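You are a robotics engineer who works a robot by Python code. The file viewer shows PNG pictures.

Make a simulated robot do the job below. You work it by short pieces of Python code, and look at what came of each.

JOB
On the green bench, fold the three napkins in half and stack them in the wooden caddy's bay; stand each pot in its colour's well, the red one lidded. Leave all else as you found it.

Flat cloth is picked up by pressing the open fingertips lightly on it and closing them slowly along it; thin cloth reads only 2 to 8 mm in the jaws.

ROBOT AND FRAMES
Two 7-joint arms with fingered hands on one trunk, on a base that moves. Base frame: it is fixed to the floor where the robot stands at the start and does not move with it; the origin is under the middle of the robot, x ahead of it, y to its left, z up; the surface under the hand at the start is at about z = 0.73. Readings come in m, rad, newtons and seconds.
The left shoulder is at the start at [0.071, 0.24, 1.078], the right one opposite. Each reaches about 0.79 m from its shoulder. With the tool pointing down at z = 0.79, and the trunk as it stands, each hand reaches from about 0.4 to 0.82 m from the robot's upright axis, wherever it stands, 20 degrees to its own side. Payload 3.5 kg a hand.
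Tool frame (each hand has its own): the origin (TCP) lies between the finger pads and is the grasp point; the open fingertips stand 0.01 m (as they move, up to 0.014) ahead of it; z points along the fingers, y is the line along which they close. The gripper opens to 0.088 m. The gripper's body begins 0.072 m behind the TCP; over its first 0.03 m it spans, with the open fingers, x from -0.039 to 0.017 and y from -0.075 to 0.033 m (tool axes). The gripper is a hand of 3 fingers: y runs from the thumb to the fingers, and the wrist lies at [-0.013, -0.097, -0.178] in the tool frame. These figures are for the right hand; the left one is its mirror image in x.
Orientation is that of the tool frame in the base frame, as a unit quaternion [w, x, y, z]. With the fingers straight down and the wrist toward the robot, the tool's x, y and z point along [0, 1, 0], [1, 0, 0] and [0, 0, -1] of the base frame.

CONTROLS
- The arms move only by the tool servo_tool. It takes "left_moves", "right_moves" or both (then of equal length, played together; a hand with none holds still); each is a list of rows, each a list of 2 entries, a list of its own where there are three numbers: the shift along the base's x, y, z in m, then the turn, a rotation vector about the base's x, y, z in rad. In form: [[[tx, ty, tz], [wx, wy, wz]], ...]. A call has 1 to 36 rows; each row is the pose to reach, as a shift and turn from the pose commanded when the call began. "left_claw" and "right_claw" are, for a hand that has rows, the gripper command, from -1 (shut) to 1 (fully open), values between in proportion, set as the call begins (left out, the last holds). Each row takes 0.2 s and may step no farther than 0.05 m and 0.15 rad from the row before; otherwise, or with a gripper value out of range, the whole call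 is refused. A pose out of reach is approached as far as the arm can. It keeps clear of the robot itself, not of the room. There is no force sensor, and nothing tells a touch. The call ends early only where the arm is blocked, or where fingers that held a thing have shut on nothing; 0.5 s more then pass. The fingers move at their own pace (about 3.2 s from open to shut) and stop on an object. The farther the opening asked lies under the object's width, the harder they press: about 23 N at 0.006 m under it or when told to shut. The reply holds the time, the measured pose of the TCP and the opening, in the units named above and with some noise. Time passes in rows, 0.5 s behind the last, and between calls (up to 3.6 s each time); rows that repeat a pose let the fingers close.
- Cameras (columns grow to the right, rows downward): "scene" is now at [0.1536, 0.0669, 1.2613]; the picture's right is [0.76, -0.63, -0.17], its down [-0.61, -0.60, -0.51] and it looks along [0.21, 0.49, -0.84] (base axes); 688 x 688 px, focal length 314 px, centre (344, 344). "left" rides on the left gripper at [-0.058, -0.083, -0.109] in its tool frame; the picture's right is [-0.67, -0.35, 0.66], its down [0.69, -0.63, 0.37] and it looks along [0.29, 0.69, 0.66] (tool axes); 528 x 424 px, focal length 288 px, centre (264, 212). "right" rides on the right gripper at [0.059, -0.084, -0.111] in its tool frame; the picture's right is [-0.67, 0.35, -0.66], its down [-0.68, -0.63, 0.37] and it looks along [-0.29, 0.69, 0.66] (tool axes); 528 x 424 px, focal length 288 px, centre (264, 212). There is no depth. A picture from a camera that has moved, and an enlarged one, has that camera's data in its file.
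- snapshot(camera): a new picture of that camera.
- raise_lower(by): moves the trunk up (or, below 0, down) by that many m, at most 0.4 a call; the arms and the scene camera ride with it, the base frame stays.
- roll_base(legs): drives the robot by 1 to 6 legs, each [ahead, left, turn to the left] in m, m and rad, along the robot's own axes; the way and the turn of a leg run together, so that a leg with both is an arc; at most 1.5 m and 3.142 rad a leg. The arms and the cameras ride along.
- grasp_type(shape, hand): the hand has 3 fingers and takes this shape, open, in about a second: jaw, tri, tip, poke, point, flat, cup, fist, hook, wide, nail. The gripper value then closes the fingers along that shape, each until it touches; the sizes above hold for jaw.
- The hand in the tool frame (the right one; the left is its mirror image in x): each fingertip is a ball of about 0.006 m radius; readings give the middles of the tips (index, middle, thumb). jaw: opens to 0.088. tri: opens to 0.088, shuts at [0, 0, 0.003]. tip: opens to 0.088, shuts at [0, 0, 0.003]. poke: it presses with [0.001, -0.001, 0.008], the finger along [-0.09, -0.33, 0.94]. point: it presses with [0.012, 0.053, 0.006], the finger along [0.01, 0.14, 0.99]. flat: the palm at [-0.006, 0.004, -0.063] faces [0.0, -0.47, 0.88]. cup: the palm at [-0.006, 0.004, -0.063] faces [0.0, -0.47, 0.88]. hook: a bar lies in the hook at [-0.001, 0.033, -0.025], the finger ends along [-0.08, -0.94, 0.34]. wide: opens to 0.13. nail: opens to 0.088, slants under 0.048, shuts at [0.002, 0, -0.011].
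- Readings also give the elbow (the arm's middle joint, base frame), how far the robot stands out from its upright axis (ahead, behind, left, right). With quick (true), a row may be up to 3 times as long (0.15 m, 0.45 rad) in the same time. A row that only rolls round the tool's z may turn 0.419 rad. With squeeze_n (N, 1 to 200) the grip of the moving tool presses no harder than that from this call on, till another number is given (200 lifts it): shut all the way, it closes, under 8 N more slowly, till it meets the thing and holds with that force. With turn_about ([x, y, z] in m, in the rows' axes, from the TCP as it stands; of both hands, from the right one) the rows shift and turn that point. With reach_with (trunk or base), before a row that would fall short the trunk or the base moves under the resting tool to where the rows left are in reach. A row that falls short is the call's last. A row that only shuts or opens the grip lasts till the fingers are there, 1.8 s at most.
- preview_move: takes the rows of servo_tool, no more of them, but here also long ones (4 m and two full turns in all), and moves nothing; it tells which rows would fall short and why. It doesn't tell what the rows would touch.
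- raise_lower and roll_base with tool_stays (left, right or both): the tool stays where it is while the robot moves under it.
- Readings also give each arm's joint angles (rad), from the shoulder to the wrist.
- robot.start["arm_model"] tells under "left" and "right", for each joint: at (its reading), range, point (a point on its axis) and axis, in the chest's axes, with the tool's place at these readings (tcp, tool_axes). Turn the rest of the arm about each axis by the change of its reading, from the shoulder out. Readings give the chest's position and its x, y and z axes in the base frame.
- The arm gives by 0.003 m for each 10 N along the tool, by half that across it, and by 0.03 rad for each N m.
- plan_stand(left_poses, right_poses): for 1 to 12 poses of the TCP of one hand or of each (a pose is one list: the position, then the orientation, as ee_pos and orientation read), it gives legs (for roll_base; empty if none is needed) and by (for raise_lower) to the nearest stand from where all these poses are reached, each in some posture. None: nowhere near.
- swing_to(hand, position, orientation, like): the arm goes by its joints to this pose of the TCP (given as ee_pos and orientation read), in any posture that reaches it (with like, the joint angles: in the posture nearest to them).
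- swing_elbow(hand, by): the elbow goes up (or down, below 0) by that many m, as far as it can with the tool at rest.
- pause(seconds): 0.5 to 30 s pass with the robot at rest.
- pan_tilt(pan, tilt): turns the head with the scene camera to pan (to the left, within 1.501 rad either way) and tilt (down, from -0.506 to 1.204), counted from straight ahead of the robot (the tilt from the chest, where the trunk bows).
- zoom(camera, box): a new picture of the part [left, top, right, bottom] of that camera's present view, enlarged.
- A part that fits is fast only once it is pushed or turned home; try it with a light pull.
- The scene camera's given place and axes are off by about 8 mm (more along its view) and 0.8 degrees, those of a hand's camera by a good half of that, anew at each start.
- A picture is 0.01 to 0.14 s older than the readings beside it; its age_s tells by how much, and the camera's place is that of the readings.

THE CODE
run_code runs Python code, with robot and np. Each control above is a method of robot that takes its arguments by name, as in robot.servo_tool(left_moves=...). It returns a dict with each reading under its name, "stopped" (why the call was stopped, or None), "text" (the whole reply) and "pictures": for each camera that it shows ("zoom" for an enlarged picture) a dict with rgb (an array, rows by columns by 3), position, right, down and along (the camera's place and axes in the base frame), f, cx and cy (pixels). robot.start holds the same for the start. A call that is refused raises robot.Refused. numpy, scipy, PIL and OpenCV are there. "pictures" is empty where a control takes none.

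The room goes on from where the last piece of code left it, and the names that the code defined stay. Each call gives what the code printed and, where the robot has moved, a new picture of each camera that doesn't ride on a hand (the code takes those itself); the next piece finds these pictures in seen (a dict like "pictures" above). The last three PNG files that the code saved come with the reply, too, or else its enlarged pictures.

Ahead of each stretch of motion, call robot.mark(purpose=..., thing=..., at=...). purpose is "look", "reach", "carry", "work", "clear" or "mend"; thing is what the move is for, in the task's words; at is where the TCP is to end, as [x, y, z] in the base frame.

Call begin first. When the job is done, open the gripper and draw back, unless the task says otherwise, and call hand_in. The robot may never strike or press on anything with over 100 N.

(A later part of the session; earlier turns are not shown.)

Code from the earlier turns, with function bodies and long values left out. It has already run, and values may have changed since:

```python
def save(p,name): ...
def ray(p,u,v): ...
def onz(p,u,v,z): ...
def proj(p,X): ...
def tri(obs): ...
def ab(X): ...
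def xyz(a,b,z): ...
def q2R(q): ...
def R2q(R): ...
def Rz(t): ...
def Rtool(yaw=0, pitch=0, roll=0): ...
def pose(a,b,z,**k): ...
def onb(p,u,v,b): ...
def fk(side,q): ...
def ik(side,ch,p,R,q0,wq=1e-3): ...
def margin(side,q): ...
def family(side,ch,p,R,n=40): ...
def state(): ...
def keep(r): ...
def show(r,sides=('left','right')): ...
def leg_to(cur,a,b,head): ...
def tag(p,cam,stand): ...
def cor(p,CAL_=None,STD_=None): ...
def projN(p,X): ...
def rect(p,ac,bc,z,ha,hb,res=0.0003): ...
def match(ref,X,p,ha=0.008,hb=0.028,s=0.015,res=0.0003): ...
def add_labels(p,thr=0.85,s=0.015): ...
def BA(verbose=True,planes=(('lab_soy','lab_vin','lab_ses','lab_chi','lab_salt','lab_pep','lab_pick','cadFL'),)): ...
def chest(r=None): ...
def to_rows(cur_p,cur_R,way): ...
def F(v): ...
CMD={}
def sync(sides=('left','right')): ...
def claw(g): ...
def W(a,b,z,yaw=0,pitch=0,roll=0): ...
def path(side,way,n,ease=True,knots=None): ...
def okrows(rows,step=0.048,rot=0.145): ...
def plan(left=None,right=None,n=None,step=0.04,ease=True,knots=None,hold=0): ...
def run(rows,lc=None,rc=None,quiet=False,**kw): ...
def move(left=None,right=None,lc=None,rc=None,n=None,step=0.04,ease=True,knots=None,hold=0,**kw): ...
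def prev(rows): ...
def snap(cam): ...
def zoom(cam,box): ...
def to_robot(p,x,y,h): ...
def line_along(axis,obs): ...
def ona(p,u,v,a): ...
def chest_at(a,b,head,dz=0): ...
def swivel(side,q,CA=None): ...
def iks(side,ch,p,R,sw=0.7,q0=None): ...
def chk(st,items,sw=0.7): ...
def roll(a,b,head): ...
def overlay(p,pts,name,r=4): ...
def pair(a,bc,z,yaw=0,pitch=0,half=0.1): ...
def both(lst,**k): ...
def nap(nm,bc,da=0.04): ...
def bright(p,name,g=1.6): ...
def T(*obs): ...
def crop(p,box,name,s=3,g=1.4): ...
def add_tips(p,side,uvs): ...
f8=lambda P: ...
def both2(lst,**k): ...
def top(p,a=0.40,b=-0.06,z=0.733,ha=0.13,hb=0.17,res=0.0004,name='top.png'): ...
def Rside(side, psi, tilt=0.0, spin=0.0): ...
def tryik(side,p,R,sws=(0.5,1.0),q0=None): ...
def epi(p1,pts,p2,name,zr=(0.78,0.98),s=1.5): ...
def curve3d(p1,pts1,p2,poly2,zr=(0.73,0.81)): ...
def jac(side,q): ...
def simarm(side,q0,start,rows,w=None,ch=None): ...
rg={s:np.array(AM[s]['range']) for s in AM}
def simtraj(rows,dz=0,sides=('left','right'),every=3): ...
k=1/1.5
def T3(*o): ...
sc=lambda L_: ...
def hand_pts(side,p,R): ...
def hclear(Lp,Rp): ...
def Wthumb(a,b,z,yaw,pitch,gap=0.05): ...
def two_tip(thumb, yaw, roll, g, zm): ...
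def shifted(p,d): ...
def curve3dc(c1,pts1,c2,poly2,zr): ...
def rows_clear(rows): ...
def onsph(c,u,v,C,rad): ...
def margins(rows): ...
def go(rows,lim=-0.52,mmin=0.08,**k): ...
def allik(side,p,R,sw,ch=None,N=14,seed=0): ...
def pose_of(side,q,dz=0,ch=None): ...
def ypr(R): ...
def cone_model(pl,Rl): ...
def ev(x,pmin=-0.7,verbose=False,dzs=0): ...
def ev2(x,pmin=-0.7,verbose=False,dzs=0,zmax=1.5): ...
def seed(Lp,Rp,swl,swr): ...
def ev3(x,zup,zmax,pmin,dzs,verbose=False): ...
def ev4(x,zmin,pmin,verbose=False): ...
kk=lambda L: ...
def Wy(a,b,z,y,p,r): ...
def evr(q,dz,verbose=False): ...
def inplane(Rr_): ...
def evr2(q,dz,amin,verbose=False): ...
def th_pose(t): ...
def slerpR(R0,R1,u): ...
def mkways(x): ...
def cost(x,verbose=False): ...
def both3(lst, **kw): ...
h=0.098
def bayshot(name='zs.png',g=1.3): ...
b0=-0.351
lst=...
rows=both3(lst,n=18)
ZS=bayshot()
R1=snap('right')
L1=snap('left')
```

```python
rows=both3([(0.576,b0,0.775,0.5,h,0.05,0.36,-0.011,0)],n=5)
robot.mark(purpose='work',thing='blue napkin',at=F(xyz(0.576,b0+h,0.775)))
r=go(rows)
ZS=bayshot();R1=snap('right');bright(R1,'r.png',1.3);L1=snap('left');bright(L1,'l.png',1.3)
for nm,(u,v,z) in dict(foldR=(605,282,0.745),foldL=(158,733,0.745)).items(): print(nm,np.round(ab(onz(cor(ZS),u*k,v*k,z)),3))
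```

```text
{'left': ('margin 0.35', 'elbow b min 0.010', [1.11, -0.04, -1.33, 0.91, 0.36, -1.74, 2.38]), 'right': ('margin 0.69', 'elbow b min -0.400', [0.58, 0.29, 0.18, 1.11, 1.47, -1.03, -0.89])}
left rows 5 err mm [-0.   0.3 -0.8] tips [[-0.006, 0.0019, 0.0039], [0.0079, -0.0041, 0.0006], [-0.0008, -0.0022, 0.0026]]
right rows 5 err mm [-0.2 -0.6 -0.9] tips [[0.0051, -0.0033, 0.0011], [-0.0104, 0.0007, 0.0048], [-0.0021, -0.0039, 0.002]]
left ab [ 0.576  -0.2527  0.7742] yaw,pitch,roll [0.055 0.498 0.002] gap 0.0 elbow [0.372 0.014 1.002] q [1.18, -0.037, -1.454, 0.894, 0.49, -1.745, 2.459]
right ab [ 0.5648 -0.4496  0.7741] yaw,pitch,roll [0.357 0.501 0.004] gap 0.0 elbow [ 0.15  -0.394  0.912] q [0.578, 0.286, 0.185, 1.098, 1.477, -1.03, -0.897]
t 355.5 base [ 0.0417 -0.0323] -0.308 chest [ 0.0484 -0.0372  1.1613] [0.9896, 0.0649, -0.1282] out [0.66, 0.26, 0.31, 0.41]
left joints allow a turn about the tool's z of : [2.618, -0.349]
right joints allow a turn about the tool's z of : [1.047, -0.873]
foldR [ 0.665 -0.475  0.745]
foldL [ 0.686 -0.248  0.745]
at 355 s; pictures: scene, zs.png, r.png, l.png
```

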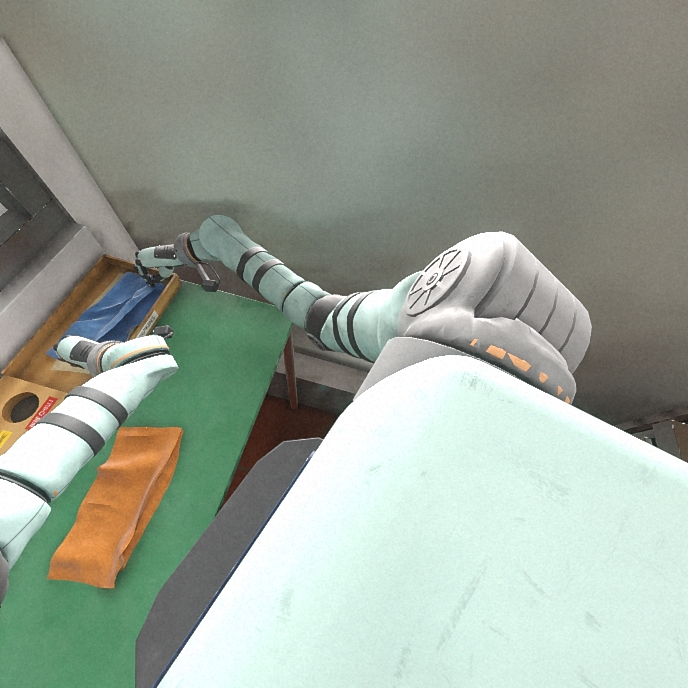

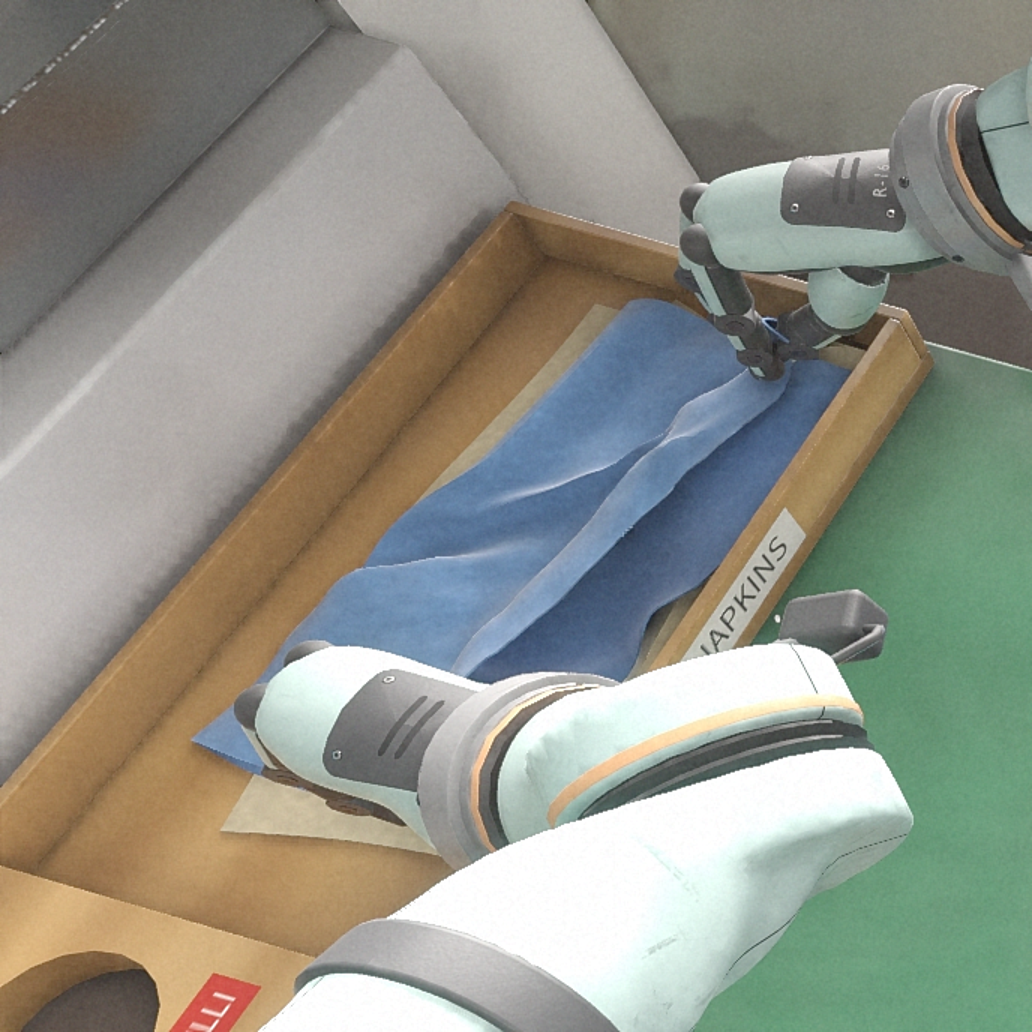

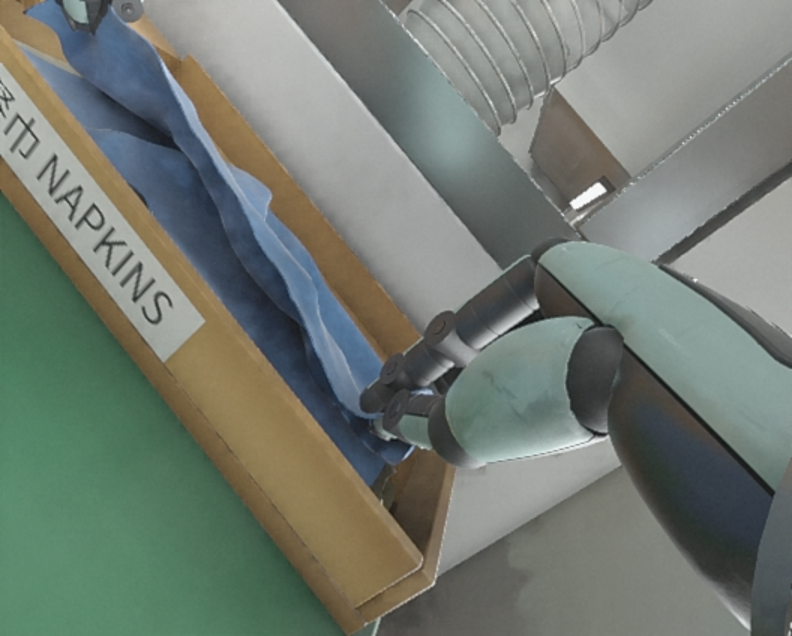

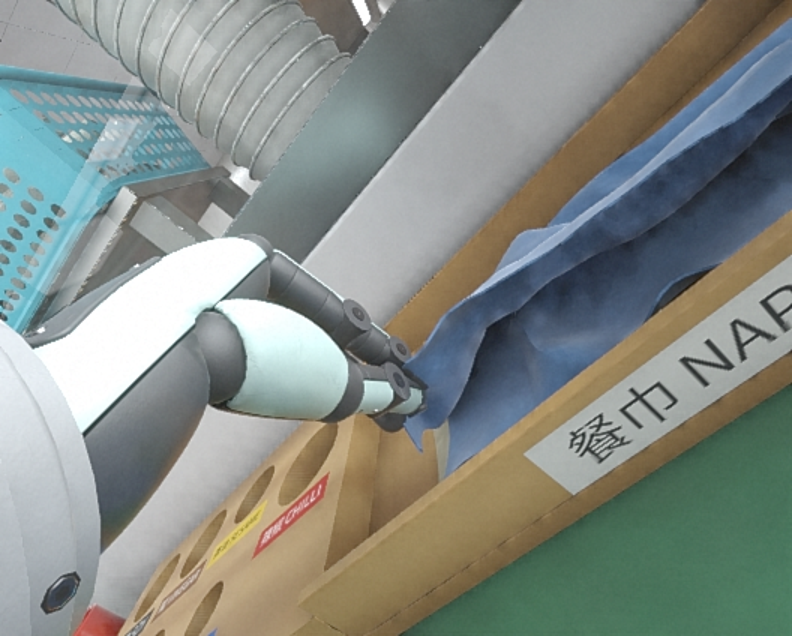

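```python
for nm,(u,v,z) in dict(foldR=(630,300,0.75),foldR2=(540,400,0.748),foldR3=(440,488,0.75),f4=(365,568,0.748),f5=(330,590,0.76),foldL=(191,740,0.745),redge=(852,370,0.747),hemmid=(640,650,0.755)).items():
    print(nm,np.round(ab(onz(cor(ZS),u*k,v*k,z)),3))
print('top edge');curve3d(ZS,kk([(785,390),(740,428),(690,470),(630,530),(570,585),(520,630),(475,668)]),R1,kk([(365,420),(335,385),(310,335),(290,290),(255,240),(225,195),(195,135),(170,80),(130,25)]),zr=(0.74,0.81))
```

```text
foldR [ 0.646 -0.468  0.75 ]
foldR2 [ 0.651 -0.413  0.748]
foldR3 [ 0.658 -0.365  0.75 ]
f4 [ 0.662 -0.326  0.748]
f5 [ 0.656 -0.311  0.76 ]
foldL [ 0.674 -0.249  0.745]
redge [ 0.55  -0.467  0.747]
hemmid [ 0.548 -0.325  0.755]
top edge
(523, 260) [ 0.5539 -0.4392  0.7665] 0.4
(493, 285) [ 0.5597 -0.4176  0.7665] 0.3
(460, 313) [ 0.562  -0.3921  0.7715] 0.2
(420, 353) [ 0.5673 -0.3621  0.771 ] 0.3
(380, 390) [ 0.5707 -0.3339  0.774 ] 0.4
(347, 420) [ 0.5698 -0.3103  0.781 ] 0.4
(317, 445) [ 0.5742 -0.2926  0.7815] 0.6
at 355 s; pictures: none, as the robot has not moved
```

```python
def rel(side,da,db,dz,dyaw=0): 
    p,R=CMD[side];return (p+xyz(da,db,dz),Rz(dyaw)@R)
robot.mark(purpose='clear',thing='blue napkin',at=F(CMD['left'][0]+xyz(-0.07,0.01,0.06)))
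seq=[(0.001,0.001),(0.002,0.002),(0.003,0.003),(0.004,0.004),(0.004,0.005),(0.003,0.007),(-0.002,0.012),(-0.01,0.018),(-0.022,0.026),(-0.038,0.037),(-0.055,0.049),(-0.068,0.058),(-0.073,0.061)]
rows={s:[[F(xyz(da,(0.01 if s=='left' else 0.004)*i/12,dz)),[0,0,0]] for i,(da,dz) in enumerate(seq)] for s in ('left','right')}
r=go(rows,lc=claw(0.026),rc=claw(0.026))
ZS=bayshot();R1=snap('right');bright(R1,'r.png',1.3);L1=snap('left');bright(L1,'l.png',1.3)
```

```text
{'left': ('margin 0.37', 'elbow b min 0.012', [1.05, 0.04, -1.28, 1.38, 0.57, -2.27, 2.54]), 'right': ('margin 0.69', 'elbow b min -0.410', [0.34, 0.37, 0.17, 1.61, 1.45, -1.18, -0.52])}
left rows 13 err mm [-0.2  0.2 -0.5] tips [[-0.0045, 0.0188, 0.0036], [0.0083, 0.019, 0.0034], [0.0005, -0.0204, 0.0034]]
right rows 13 err mm [-0.1  0.4  0.5] tips [[0.005, 0.0191, 0.0029], [-0.0101, 0.0195, 0.0023], [0.0003, -0.0195, 0.0019]]
left ab [ 0.5028 -0.2428  0.8355] yaw,pitch,roll [0.055 0.498 0.002] gap 0.026 elbow [0.37  0.045 0.975] q [1.045, 0.033, -1.272, 1.374, 0.564, -2.272, 2.536]
right ab [ 0.4919 -0.4446  0.8365] yaw,pitch,roll [0.357 0.501 0.002] gap 0.0264 elbow [ 0.077 -0.403  0.889] q [0.346, 0.354, 0.185, 1.611, 1.447, -1.197, -0.517]
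t 359.1 base [ 0.0417 -0.0323] -0.308 chest [ 0.0479 -0.0372  1.1611] [0.9896, 0.0649, -0.128] out [0.6, 0.26, 0.31, 0.42]
left joints allow a turn about the tool's z of : [2.094, -0.524]
right joints allow a turn about the tool's z of : [1.047, -3.84]
at 359 s; pictures: scene, zs.png, r.png, l.png
```

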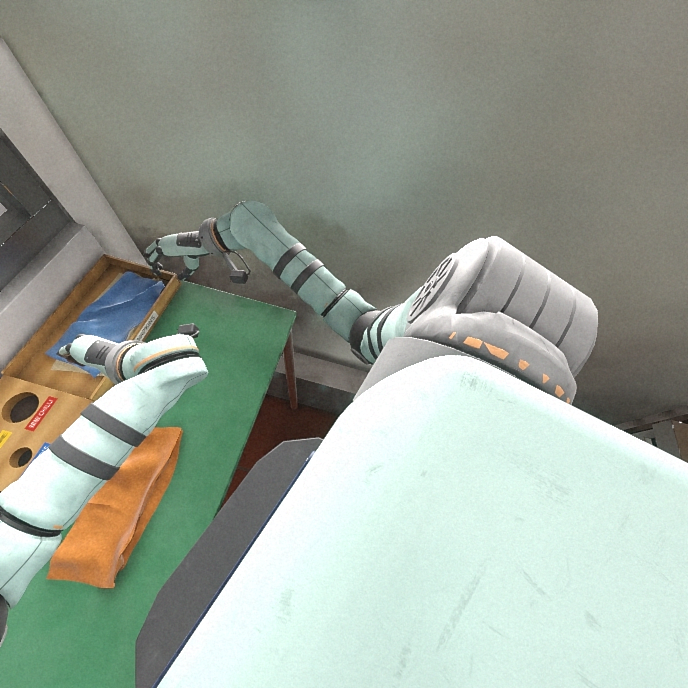

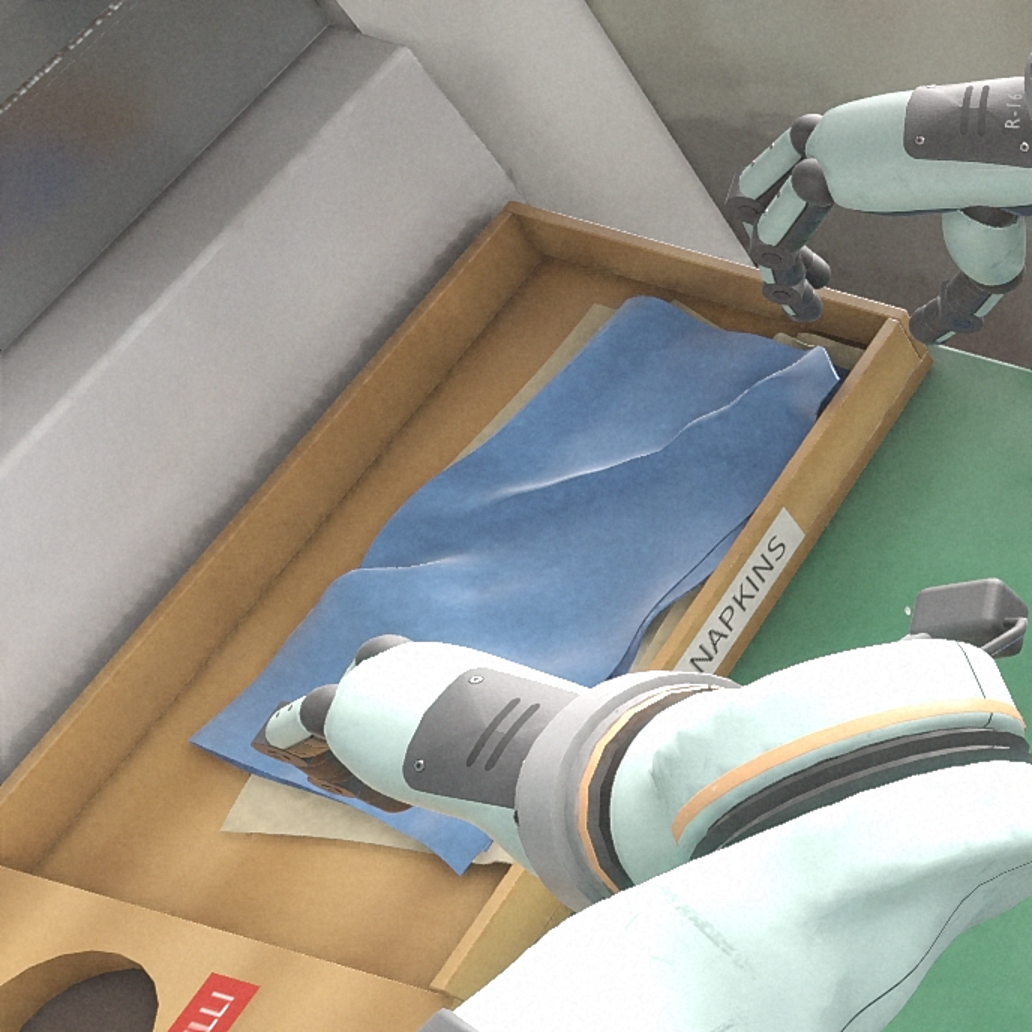

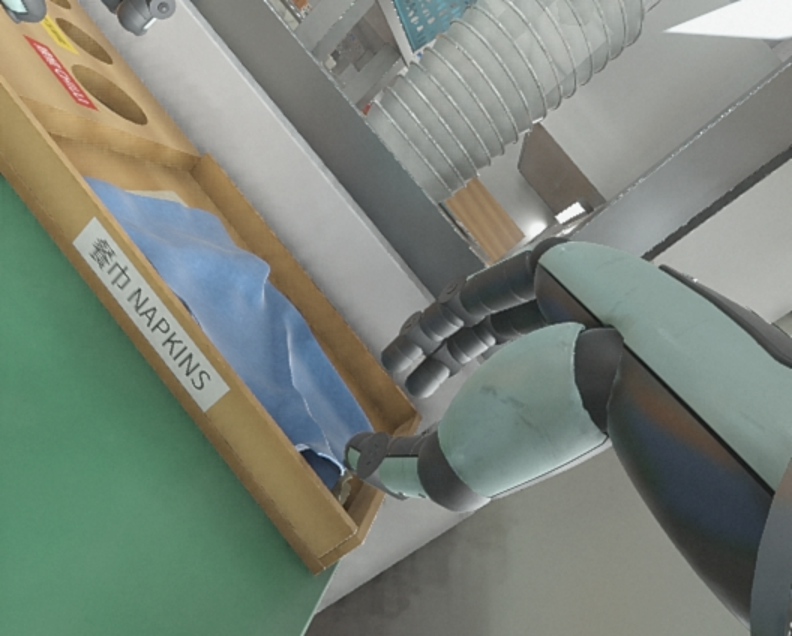

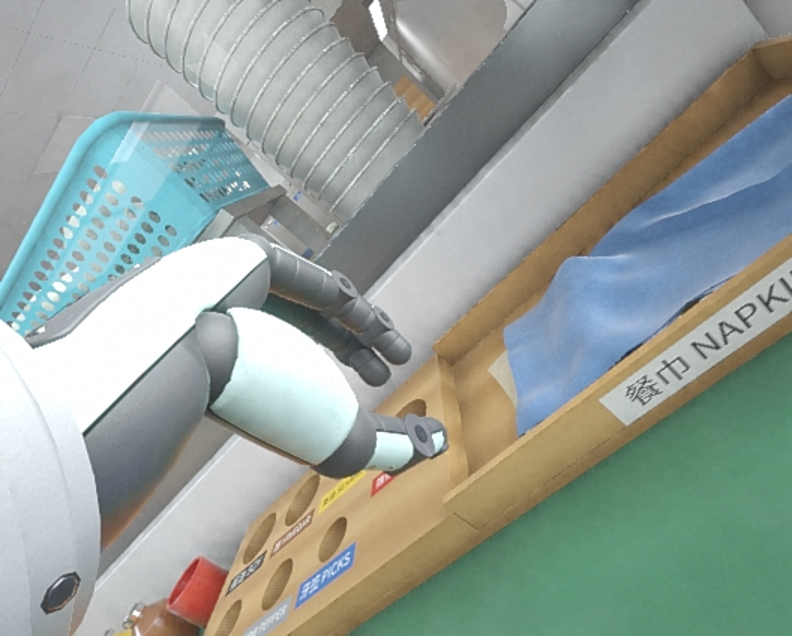

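```python
SA=snap('scene');c=proj(cor(SA),xyz(0.41,-0.07,0.735));ZA=zoom('scene',[c[0]-100,c[1]-100,c[0]+100,c[1]+100]);bright(ZA,'za.png',1.1)
robot.mark(purpose='look',thing='orange napkin',at=F(CMD['left'][0]))
r=keep(robot.pan_tilt(pan=0.0,tilt=1.0))
SB=snap('scene');c=proj(cor(SB),xyz(0.41,-0.07,0.735));ZB=zoom('scene',[c[0]-90,c[1]-90,c[0]+90,c[1]+90]);bright(ZB,'zb.png',1.1)
print(ab(cor(SA)['position']),ab(cor(SB)['position']))
```

```text
[ 0.1102 -0.1295  1.3428] [ 0.1664 -0.0767  1.338 ]
at 361 s; pictures: scene, za.png, zb.png
```

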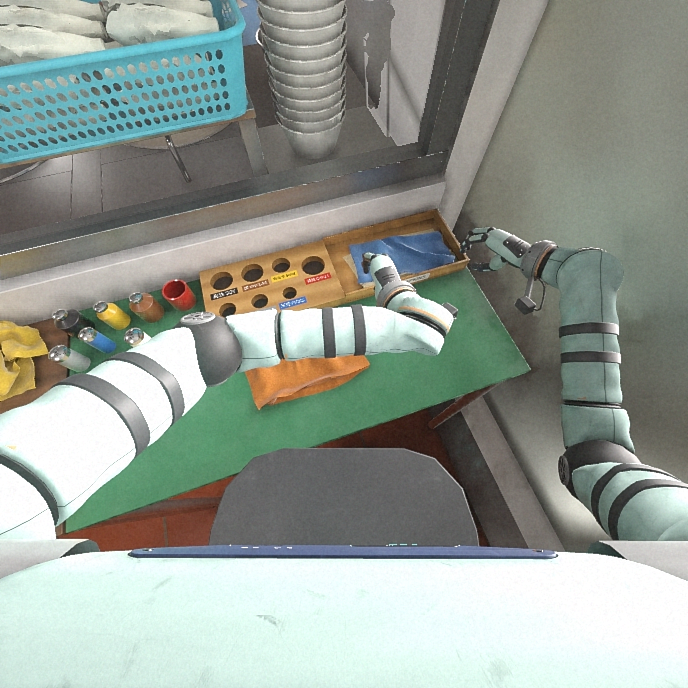

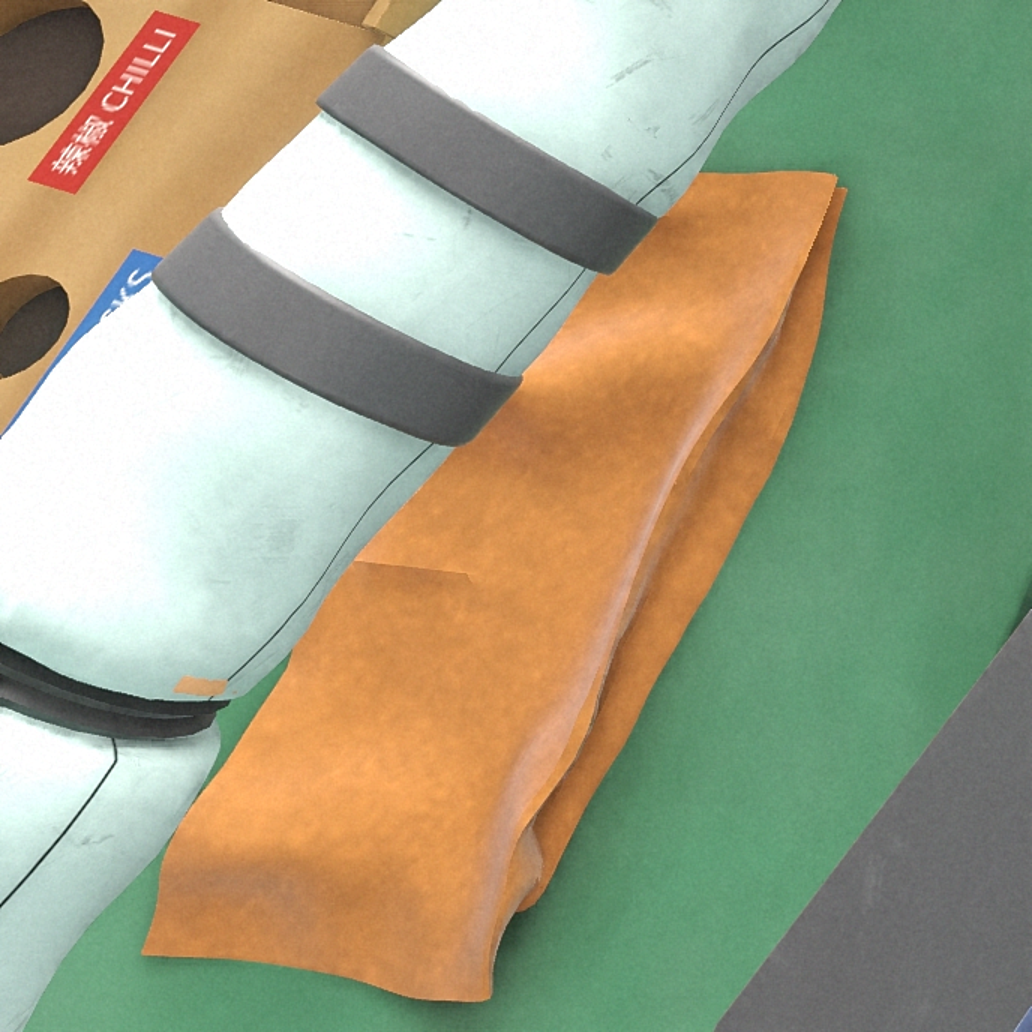

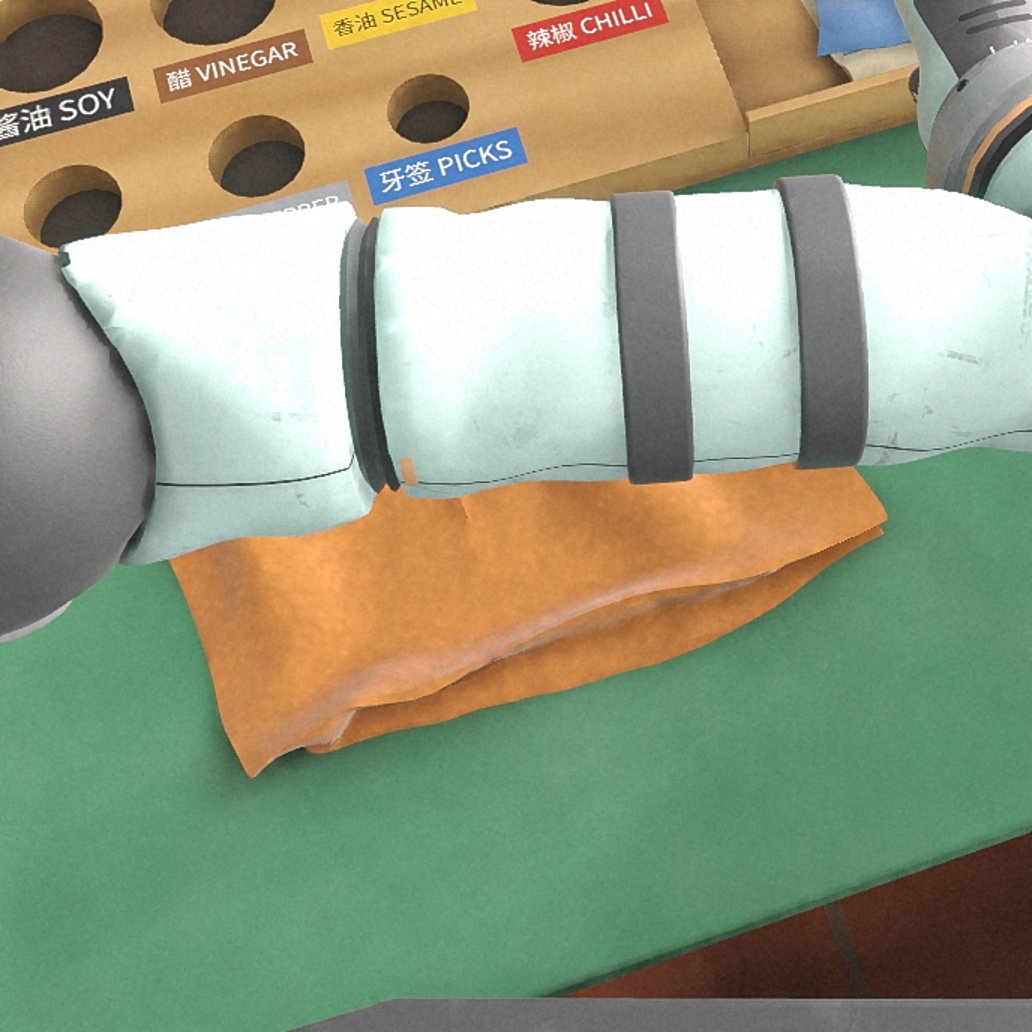

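```python
print('lower ridge')
for u,v in [(315,752),(345,747),(420,725),(550,692),(680,657),(780,603),(840,560),(883,532)]: print(np.round(ab(onz(cor(ZB),u*k,v*k,0.733)),3),end=' ')
print('\nupper ridge')
T3((ZA,490,1000),(ZB,253,778));T3((ZA,836,176),(ZB,887,519));T3((ZA,846,188),(ZB,883,532));T3((ZA,520,912),(ZB,312,752))
for u,v,z in [(253,778,0.74),(300,745,0.745),(350,708,0.75),(440,688,0.75),(560,632,0.75),(680,590,0.745),(780,567,0.74),(840,542,0.738),(887,519,0.738)]: print(np.round(ab(onz(cor(ZB),u*k,v*k,z)),3),end=' ')
print('\nleft edge')
for u,v in [(143,953),(300,968),(400,995)]: print(np.round(ab(onz(cor(ZA),u*k,v*k,0.735)),3),end=' ')
```

```text
lower ridge
[0.35  0.018 0.733] [0.349 0.008 0.733] [ 0.349 -0.018  0.733] [ 0.347 -0.064  0.733] [ 0.345 -0.11   0.733] [ 0.353 -0.149  0.733] [ 0.362 -0.174  0.733] [ 0.367 -0.192  0.733] 
upper ridge
[0.3441 0.0374 0.7448] 0.9
[ 0.3697 -0.1943  0.7392] 0.4
[ 0.3676 -0.1925  0.7323] 0.0
[0.3439 0.0153 0.7547] 0.4
[0.346 0.038 0.74 ] [0.35  0.02  0.745] [0.356 0.001 0.75 ] [ 0.354 -0.029  0.75 ] [ 0.361 -0.073  0.75 ] [ 0.364 -0.116  0.745] [ 0.364 -0.152  0.74 ] [ 0.367 -0.176  0.738] [ 0.37  -0.194  0.738] 
left edge
[0.444 0.054 0.735] [0.401 0.047 0.735] [0.372 0.045 0.735]
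at 361 s; pictures: none, as the robot has not moved
```

```python
for pit,yl,yr in ((0.08,0.0,0.2),(0.08,-0.15,0.35),(0.25,-0.1,0.3)):
    L=[W(0.43,-0.10,0.83,yl*0.6,0.3),W(0.362,0.0,0.785,yl,pit)];R=[W(0.43,-0.29,0.83,0.33,0.3),W(0.375,-0.168,0.785,yr,pit)]
    rows=plan(left=L,right=R,knots=[0,0.55,1]);print('==',pit,yl,yr,len(rows['left']),min(c for c,d in rows_clear(rows)));simtraj(rows,every=4)
```

```text
== 0.08 0.0 0.2 10 0.031
left 0 [ 0.496 -0.226  0.836] [ 1.    0.09 -1.26  1.49  0.57 -2.32  2.53] [0.372 0.062 0.966] m 0.47
left 4 [ 0.437 -0.112  0.831] [ 0.68  0.35 -1.18  2.06  0.66 -2.54  2.51] [0.346 0.176 0.916] m 0.32
left 8 [ 0.372 -0.013  0.793] [ 0.44  0.61 -1.2   2.35  0.7  -2.49  2.54] [0.308 0.278 0.913] m 0.16
left 9 [0.362 0.    0.785] [ 0.43  0.65 -1.22  2.38  0.69 -2.45  2.55] [0.306 0.291 0.918] m 0.14
right 0 [ 0.485 -0.428  0.836] [ 0.32  0.34  0.16  1.68  1.39 -1.21 -0.45] [ 0.069 -0.399  0.883] m 0.74
right 4 [ 0.436 -0.304  0.831] [ 0.16  0.15 -0.07  2.07  0.96 -1.4  -0.02] [ 0.036 -0.33   0.859] m 0.45
right 8 [ 0.383 -0.184  0.793] [-0.04 -0.12 -0.42  2.15  0.42 -1.54  0.24] [ 0.002 -0.227  0.859] m 0.29
right 9 [ 0.375 -0.168  0.785] [-0.07 -0.15 -0.48  2.13  0.33 -1.54  0.28] [-0.004 -0.214  0.861] m 0.25
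== 0.08 -0.15 0.35 10 0.063
left 0 [ 0.496 -0.226  0.836] [ 1.    0.09 -1.27  1.49  0.57 -2.31  2.53] [0.374 0.064 0.966] m 0.47
left 4 [ 0.437 -0.112  0.831] [ 0.74  0.42 -1.23  2.09  0.67 -2.45  2.49] [0.365 0.186 0.932] m 0.41
left 8 [ 0.372 -0.013  0.793] [ 0.58  0.72 -1.33  2.39  0.67 -2.31  2.49] [0.345 0.289 0.945] m 0.12
left 9 [0.362 0.    0.785] [ 0.57  0.76 -1.36  2.41  0.65 -2.27  2.49] [0.344 0.301 0.95 ] m 0.1
right 0 [ 0.485 -0.428  0.836] [ 0.32  0.34  0.16  1.69  1.38 -1.2  -0.44] [ 0.069 -0.398  0.883] m 0.74
right 4 [ 0.436 -0.304  0.831] [ 0.16  0.15 -0.07  2.07  0.96 -1.4  -0.02] [ 0.036 -0.328  0.859] m 0.45
right 8 [ 0.383 -0.184  0.793] [ 0.   -0.06 -0.4   2.14  0.57 -1.58  0.18] [ 0.008 -0.247  0.856] m 0.34
right 9 [ 0.375 -0.168  0.785] [-0.02 -0.08 -0.45  2.12  0.51 -1.58  0.2 ] [ 0.004 -0.237  0.857] m 0.32
== 0.25 -0.1 0.3 10 0.059
left 0 [ 0.496 -0.226  0.836] [ 1.    0.09 -1.26  1.49  0.58 -2.31  2.52] [0.373 0.063 0.966] m 0.48
left 4 [ 0.437 -0.112  0.831] [ 0.72  0.39 -1.21  2.08  0.68 -2.48  2.49] [0.359 0.183 0.926] m 0.38
left 8 [ 0.372 -0.013  0.793] [ 0.54  0.67 -1.4   2.36  0.52 -2.42  2.59] [0.332 0.283 0.931] m 0.16
left 9 [0.362 0.    0.785] [ 0.53  0.71 -1.45  2.37  0.47 -2.4   2.61] [0.329 0.294 0.934] m 0.14
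right 0 [ 0.485 -0.428  0.836] [ 0.32  0.34  0.15  1.69  1.38 -1.21 -0.43] [ 0.07  -0.4    0.884] m 0.74
right 4 [ 0.436 -0.304  0.831] [ 0.16  0.16 -0.08  2.07  0.96 -1.41  0.  ] [ 0.037 -0.333  0.859] m 0.45
right 8 [ 0.383 -0.184  0.793] [-0.1  -0.04 -0.41  2.16  0.49 -1.31  0.06] [-0.022 -0.243  0.858] m 0.35
right 9 [ 0.375 -0.168  0.785] [-0.14 -0.06 -0.46  2.15  0.42 -1.26  0.06] [-0.032 -0.233  0.86 ] m 0.34
at 361 s; pictures: none, as the robot has not moved
```

```python
def presim(side,sw,rows):
    q,e,pts=iks(side,chest(),*CMD[side],sw,state()[side+'_joint angles'])
    o=simarm(side,q,CMD[side],rows[side]);Q=np.array([x[0] for x in o]);E=np.array([x[1] for x in o])
    print('sw',sw,'elbow',np.round(ab(pts[3]),3),'dz %.3f'%(pts[3][2]-state()[side+'_elbow'][2]),'q2min %.2f'%Q[:,1].min(),'bmin %.3f'%E[:,1].min(),'m %.2f'%min(np.minimum(q-rg[side][:,0],rg[side][:,1]-q).min() for q in Q),np.round(Q[-1],2),np.round(E[-1],3))
print(swivel('right',state()['right_joint angles']))
L=[W(0.43,-0.10,0.83,-0.03,0.3),W(0.362,0.0,0.785,-0.08,0.1)];R=[W(0.43,-0.29,0.83,0.33,0.3),W(0.375,-0.168,0.785,0.3,0.1)]
rows=plan(left=L,right=R,knots=[0,0.55,1],n=14)
for sw in (0.5,0.6,0.7,0.8): presim('right',sw,rows)
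```

```text
0.3447971190094446
sw 0.5 elbow [ 0.067 -0.431  0.899] dz 0.010 q2min -0.00 bmin -0.427 m 0.36 [ 0.01 -0.   -0.51  2.12  0.47 -1.52  0.32] [ 0.004 -0.261  0.854]
sw 0.6 elbow [ 0.061 -0.447  0.908] dz 0.019 q2min 0.06 bmin -0.444 m 0.36 [ 0.04  0.06 -0.54  2.12  0.48 -1.52  0.4 ] [ 0.008 -0.281  0.854]
sw 0.7 elbow [ 0.056 -0.462  0.918] dz 0.029 q2min 0.12 bmin -0.460 m 0.36 [ 0.08  0.12 -0.58  2.13  0.49 -1.51  0.47] [ 0.013 -0.299  0.854]
sw 0.8 elbow [ 0.053 -0.477  0.929] dz 0.040 q2min 0.17 bmin -0.475 m 0.36 [ 0.11  0.17 -0.61  2.13  0.5  -1.51  0.53] [ 0.019 -0.315  0.856]
at 361 s; pictures: none, as the robot has not moved
```

```python
robot.mark(purpose='reach',thing='orange napkin',at=F(xyz(0.375,-0.168,0.785)))
r=keep(robot.swing_elbow(hand='right',by=0.055));show(r,('right',))
M=margins(rows);Q=np.array([x[0] for x in M['right'][2]]);print(np.round(Q[:,1],2))
if Q[:,1].min()>0.15: r=go(rows,lc=claw(0.06),rc=claw(0.06))
R1=snap('right');bright(R1,'r.png',1.1);L1=snap('left');bright(L1,'l.png',1.1)
SB=snap('scene');c=proj(cor(SB),xyz(0.41,-0.07,0.735));ZB=zoom('scene',[c[0]-100,c[1]-100,c[0]+100,c[1]+100]);bright(ZB,'zb.png',1.1)
```

```text
right ab [ 0.4919 -0.4451  0.8365] yaw,pitch,roll [ 0.356  0.5   -0.   ] gap 0.0264 elbow [ 0.049 -0.485  0.939] q [0.347, 0.721, -0.19, 1.613, 1.552, -0.763, -0.476]
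t 361.7 base [ 0.0417 -0.0323] -0.308 chest [ 0.0477 -0.0377  1.1613] [0.9897, 0.0651, -0.1277] out [0.6, 0.26, 0.31, 0.5]
[0.72 0.72 0.7  0.67 0.63 0.58 0.53 0.48 0.42 0.36 0.31 0.27 0.23 0.21]
{'left': ('margin 0.12', 'elbow b min 0.056', [0.5, 0.71, -1.31, 2.39, 0.65, -2.36, 2.53]), 'right': ('margin 0.34', 'elbow b min -0.487', [0.13, 0.21, -0.64, 2.14, 0.51, -1.52, 0.59])}
left rows 14 err mm [ 0.5  0.4 -0.4] tips [[-0.0046, 0.0361, 0.0031], [0.0087, 0.0354, 0.0026], [0.0005, -0.0372, 0.0033]]
right rows 14 err mm [-0.4  0.2  0.3] tips [[0.0047, 0.0364, 0.0034], [-0.0099, 0.0361, 0.0035], [0.0006, -0.0365, 0.0023]]
left ab [0.3625 0.0004 0.7846] yaw,pitch,roll [-0.082  0.098 -0.004] gap 0.0605 elbow [0.319 0.301 0.927] q [0.466, 0.702, -1.274, 2.391, 0.618, -2.339, 2.473]
right ab [ 0.3746 -0.1678  0.7853] yaw,pitch,roll [0.3   0.104 0.006] gap 0.0587 elbow [ 0.023 -0.33   0.858] q [0.134, 0.222, -0.637, 2.145, 0.522, -1.504, 0.592]
t 365.7 base [ 0.0417 -0.0323] -0.308 chest [ 0.0475 -0.0352  1.1601] [0.9897, 0.0648, -0.1278] out [0.42, 0.26, 0.47, 0.36]
left joints allow a turn about the tool's z of : [4.014, -1.047]
right joints allow a turn about the tool's z of : [0.524, -5.061]
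at 366 s; pictures: scene, r.png, l.png, zb.png
```

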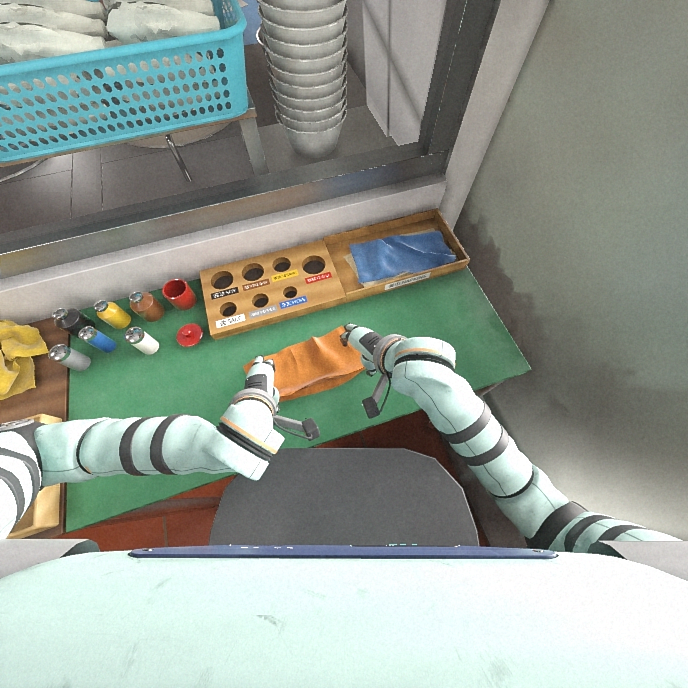

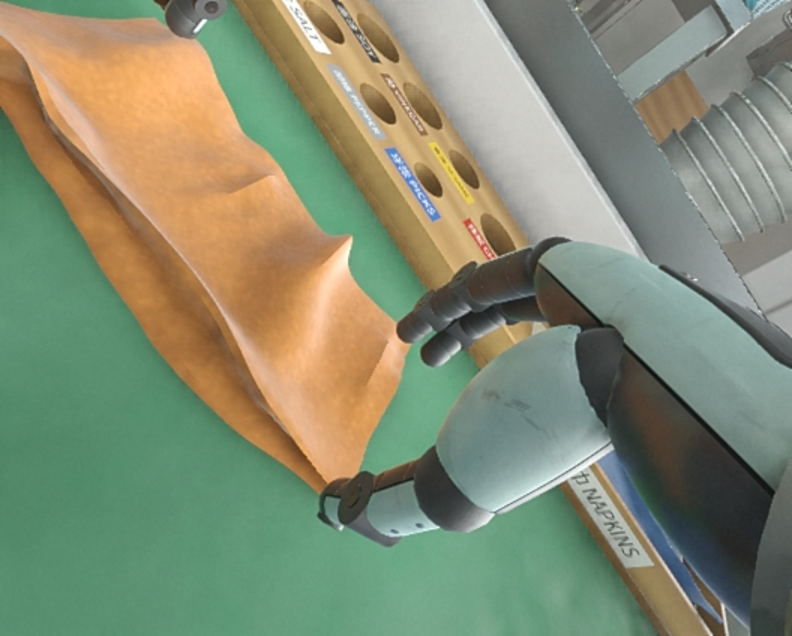

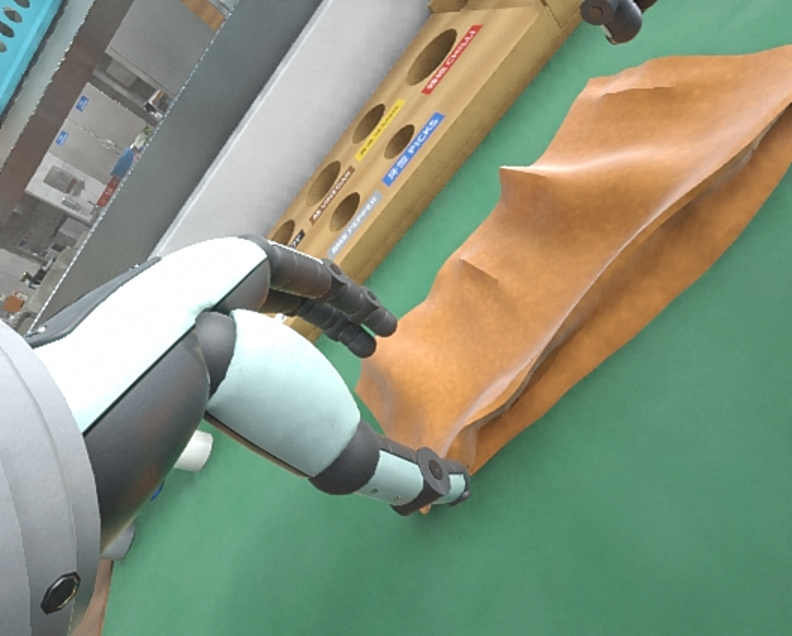

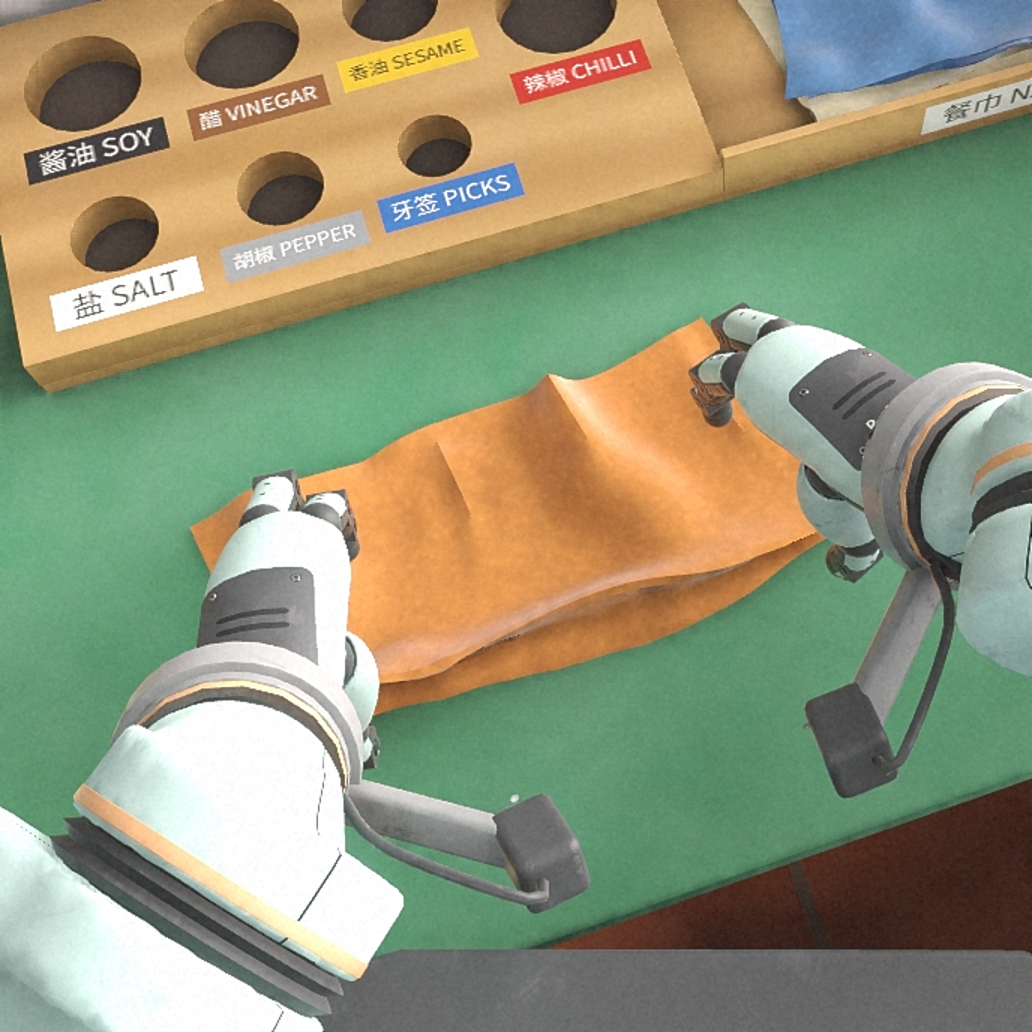

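```python
ZLa=zoom('left',[270,200,420,350]);bright(ZLa,'zl.png',1.1)
ZRa=zoom('right',[110,200,260,350]);bright(ZRa,'zr.png',1.1)
ZRb=zoom('right',[0,0,130,150]);bright(ZRb,'zr2.png',1.1)
PS1=zoom('scene',[40,265,160,385]);PS2=zoom('scene',[115,255,230,370]);PS3=zoom('scene',[200,225,340,345])
RW1=zoom('right',[180,0,350,170]);LW1=zoom('left',[160,10,340,180])
```

```text
at 366 s; pictures: zl.png, zr.png, zr2.png
```

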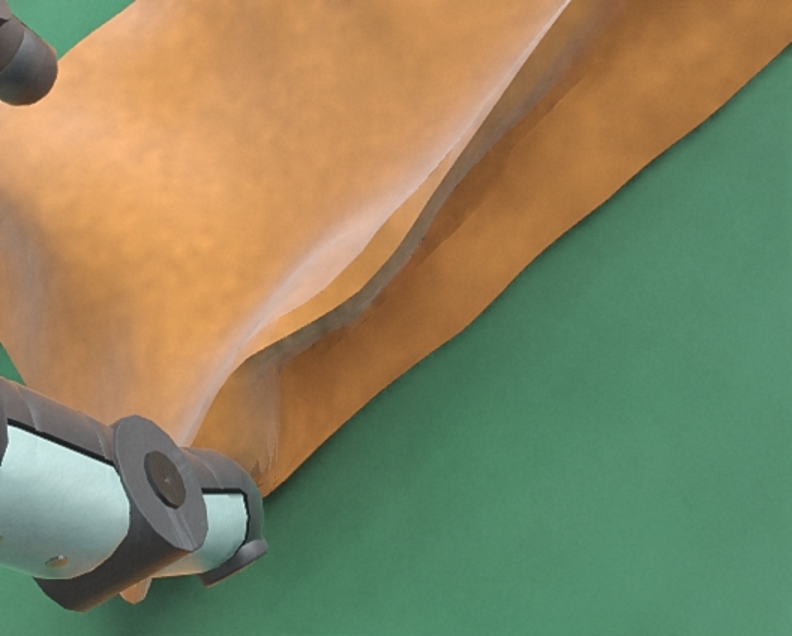

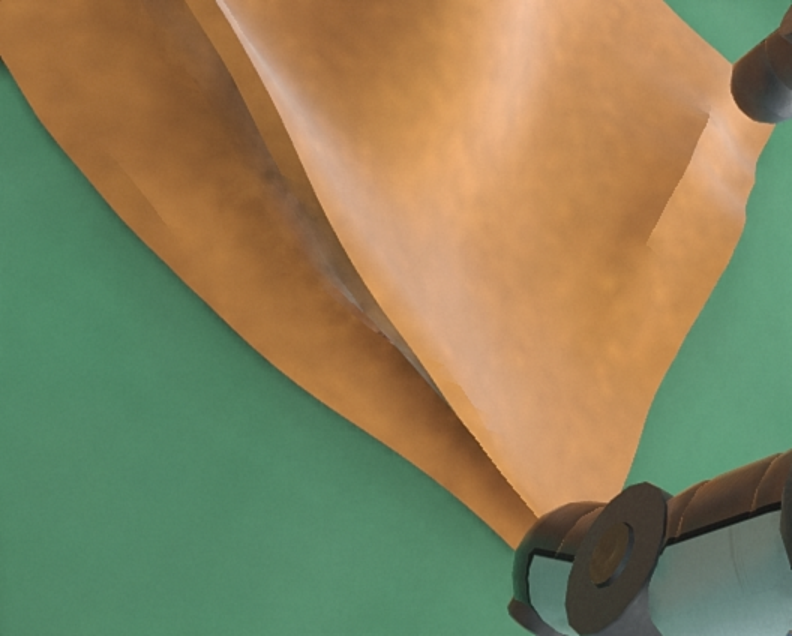

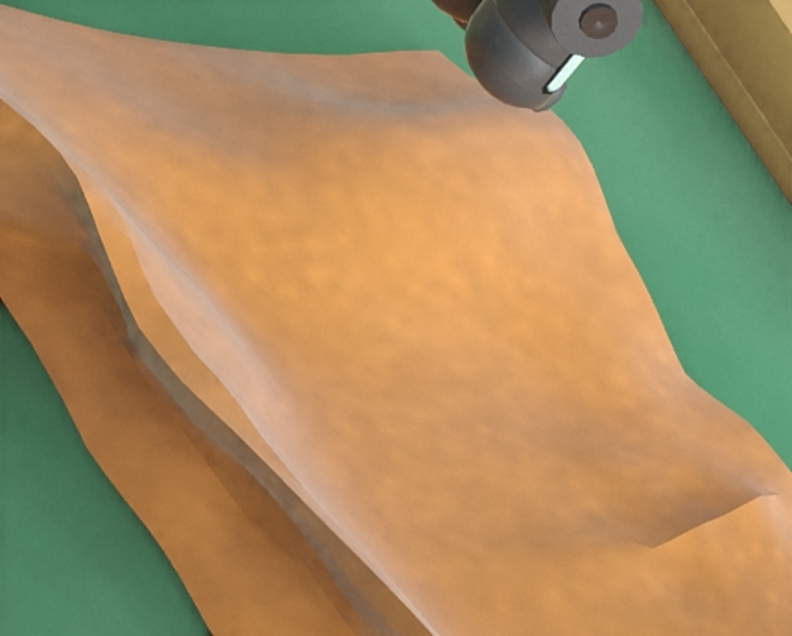

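```python
L=[W(0.362,0.0,0.7375,-0.08,0.03)];R=[W(0.374,-0.168,0.7375,0.3,0.03)]
rows=plan(left=L,right=R,n=7);simtraj(rows,every=6)
robot.mark(purpose='reach',thing='orange napkin',at=F(L[0][0]))
r=go(rows)
if r is not None:
    rows={s:[[[0,0,0],[0,0,0]]]*12 for s in ('left','right')}
    r=run(rows,lc=-1,rc=-1)
ZLa=zoom('left',[200,170,380,350]);bright(ZLa,'zl.png',1.1)
ZRa=zoom('right',[150,170,330,350]);bright(ZRa,'zr.png',1.1)
SB=snap('scene');c=proj(cor(SB),xyz(0.41,-0.07,0.735));ZB=zoom('scene',[c[0]-100,c[1]-100,c[0]+100,c[1]+100]);bright(ZB,'zb.png',1.1)
```

```text
left 0 [0.362 0.    0.78 ] [ 0.47  0.7  -1.28  2.38  0.62 -2.33  2.47] [0.318 0.3   0.927] m 0.14
left 6 [0.362 0.    0.738] [ 0.51  0.72 -1.35  2.25  0.57 -2.13  2.46] [0.329 0.299 0.935] m 0.26
right 0 [ 0.375 -0.168  0.78 ] [ 0.14  0.22 -0.64  2.13  0.52 -1.51  0.59] [ 0.022 -0.33   0.858] m 0.38
right 6 [ 0.374 -0.168  0.738] [ 0.14  0.22 -0.66  2.    0.48 -1.42  0.57] [ 0.023 -0.331  0.858] m 0.51
{'left': ('margin 0.14', 'elbow b min 0.299', [0.51, 0.72, -1.35, 2.25, 0.57, -2.13, 2.46]), 'right': ('margin 0.38', 'elbow b min -0.331', [0.14, 0.22, -0.66, 2.0, 0.48, -1.42, 0.57])}
left rows 7 err mm [0.5 0.3 2.8] tips [[-0.0046, 0.0361, 0.0031], [0.0087, 0.0354, 0.0026], [0.0006, -0.0365, 0.0024]]
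right rows 7 err mm [-0.1 -0.1  2.5] tips [[0.0047, 0.0364, 0.0034], [-0.0089, 0.0369, 0.0031], [0.0001, -0.0363, 0.0018]]
left ab [0.3625 0.0003 0.7403] yaw,pitch,roll [-0.08   0.024 -0.002] gap 0.0601 elbow [0.331 0.3   0.936] q [0.517, 0.723, -1.349, 2.257, 0.583, -2.128, 2.457]
right ab [ 0.3739 -0.1681  0.74  ] yaw,pitch,roll [ 0.3    0.028 -0.002] gap 0.0585 elbow [ 0.025 -0.33   0.86 ] q [0.143, 0.223, -0.661, 2.0, 0.487, -1.422, 0.571]
t 367.5 base [ 0.0417 -0.0323] -0.308 chest [ 0.0462 -0.0346  1.1614] [0.99, 0.0648, -0.1256] out [0.42, 0.26, 0.47, 0.35]
left joints allow a turn about the tool's z of : [4.363, -1.222]
right joints allow a turn about the tool's z of : [0.524, -5.061]
left rows 12 err mm [0.3 0.  2.4] tips [[-0.0049, -0.0019, 0.0018], [0.0089, -0.0041, 0.0016], [-0.0008, -0.0121, 0.002]]
right rows 12 err mm [0.4 0.3 3.6] tips [[0.0037, 0.0018, 0.0016], [-0.0088, 0.0014, 0.0042], [0.0001, -0.0091, 0.0022]]
left ab [0.3623 0.     0.7399] yaw,pitch,roll [-0.081  0.03  -0.   ] gap 0.0 elbow [0.33  0.299 0.936] q [0.517, 0.719, -1.353, 2.255, 0.578, -2.129, 2.459]
right ab [ 0.3744 -0.1677  0.7411] yaw,pitch,roll [ 0.302  0.034 -0.006] gap 0.0 elbow [ 0.025 -0.33   0.86 ] q [0.143, 0.222, -0.663, 2.004, 0.482, -1.421, 0.569]
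t 373.0 base [ 0.0417 -0.0323] -0.308 chest [ 0.046  -0.0347  1.1613] [0.99, 0.0648, -0.1256] out [0.4, 0.26, 0.47, 0.35]
left joints allow a turn about the tool's z of : [4.363, -1.222]
right joints allow a turn about the tool's z of : [0.524, -5.061]
at 374 s; pictures: scene, zl.png, zr.png, zb.png
```

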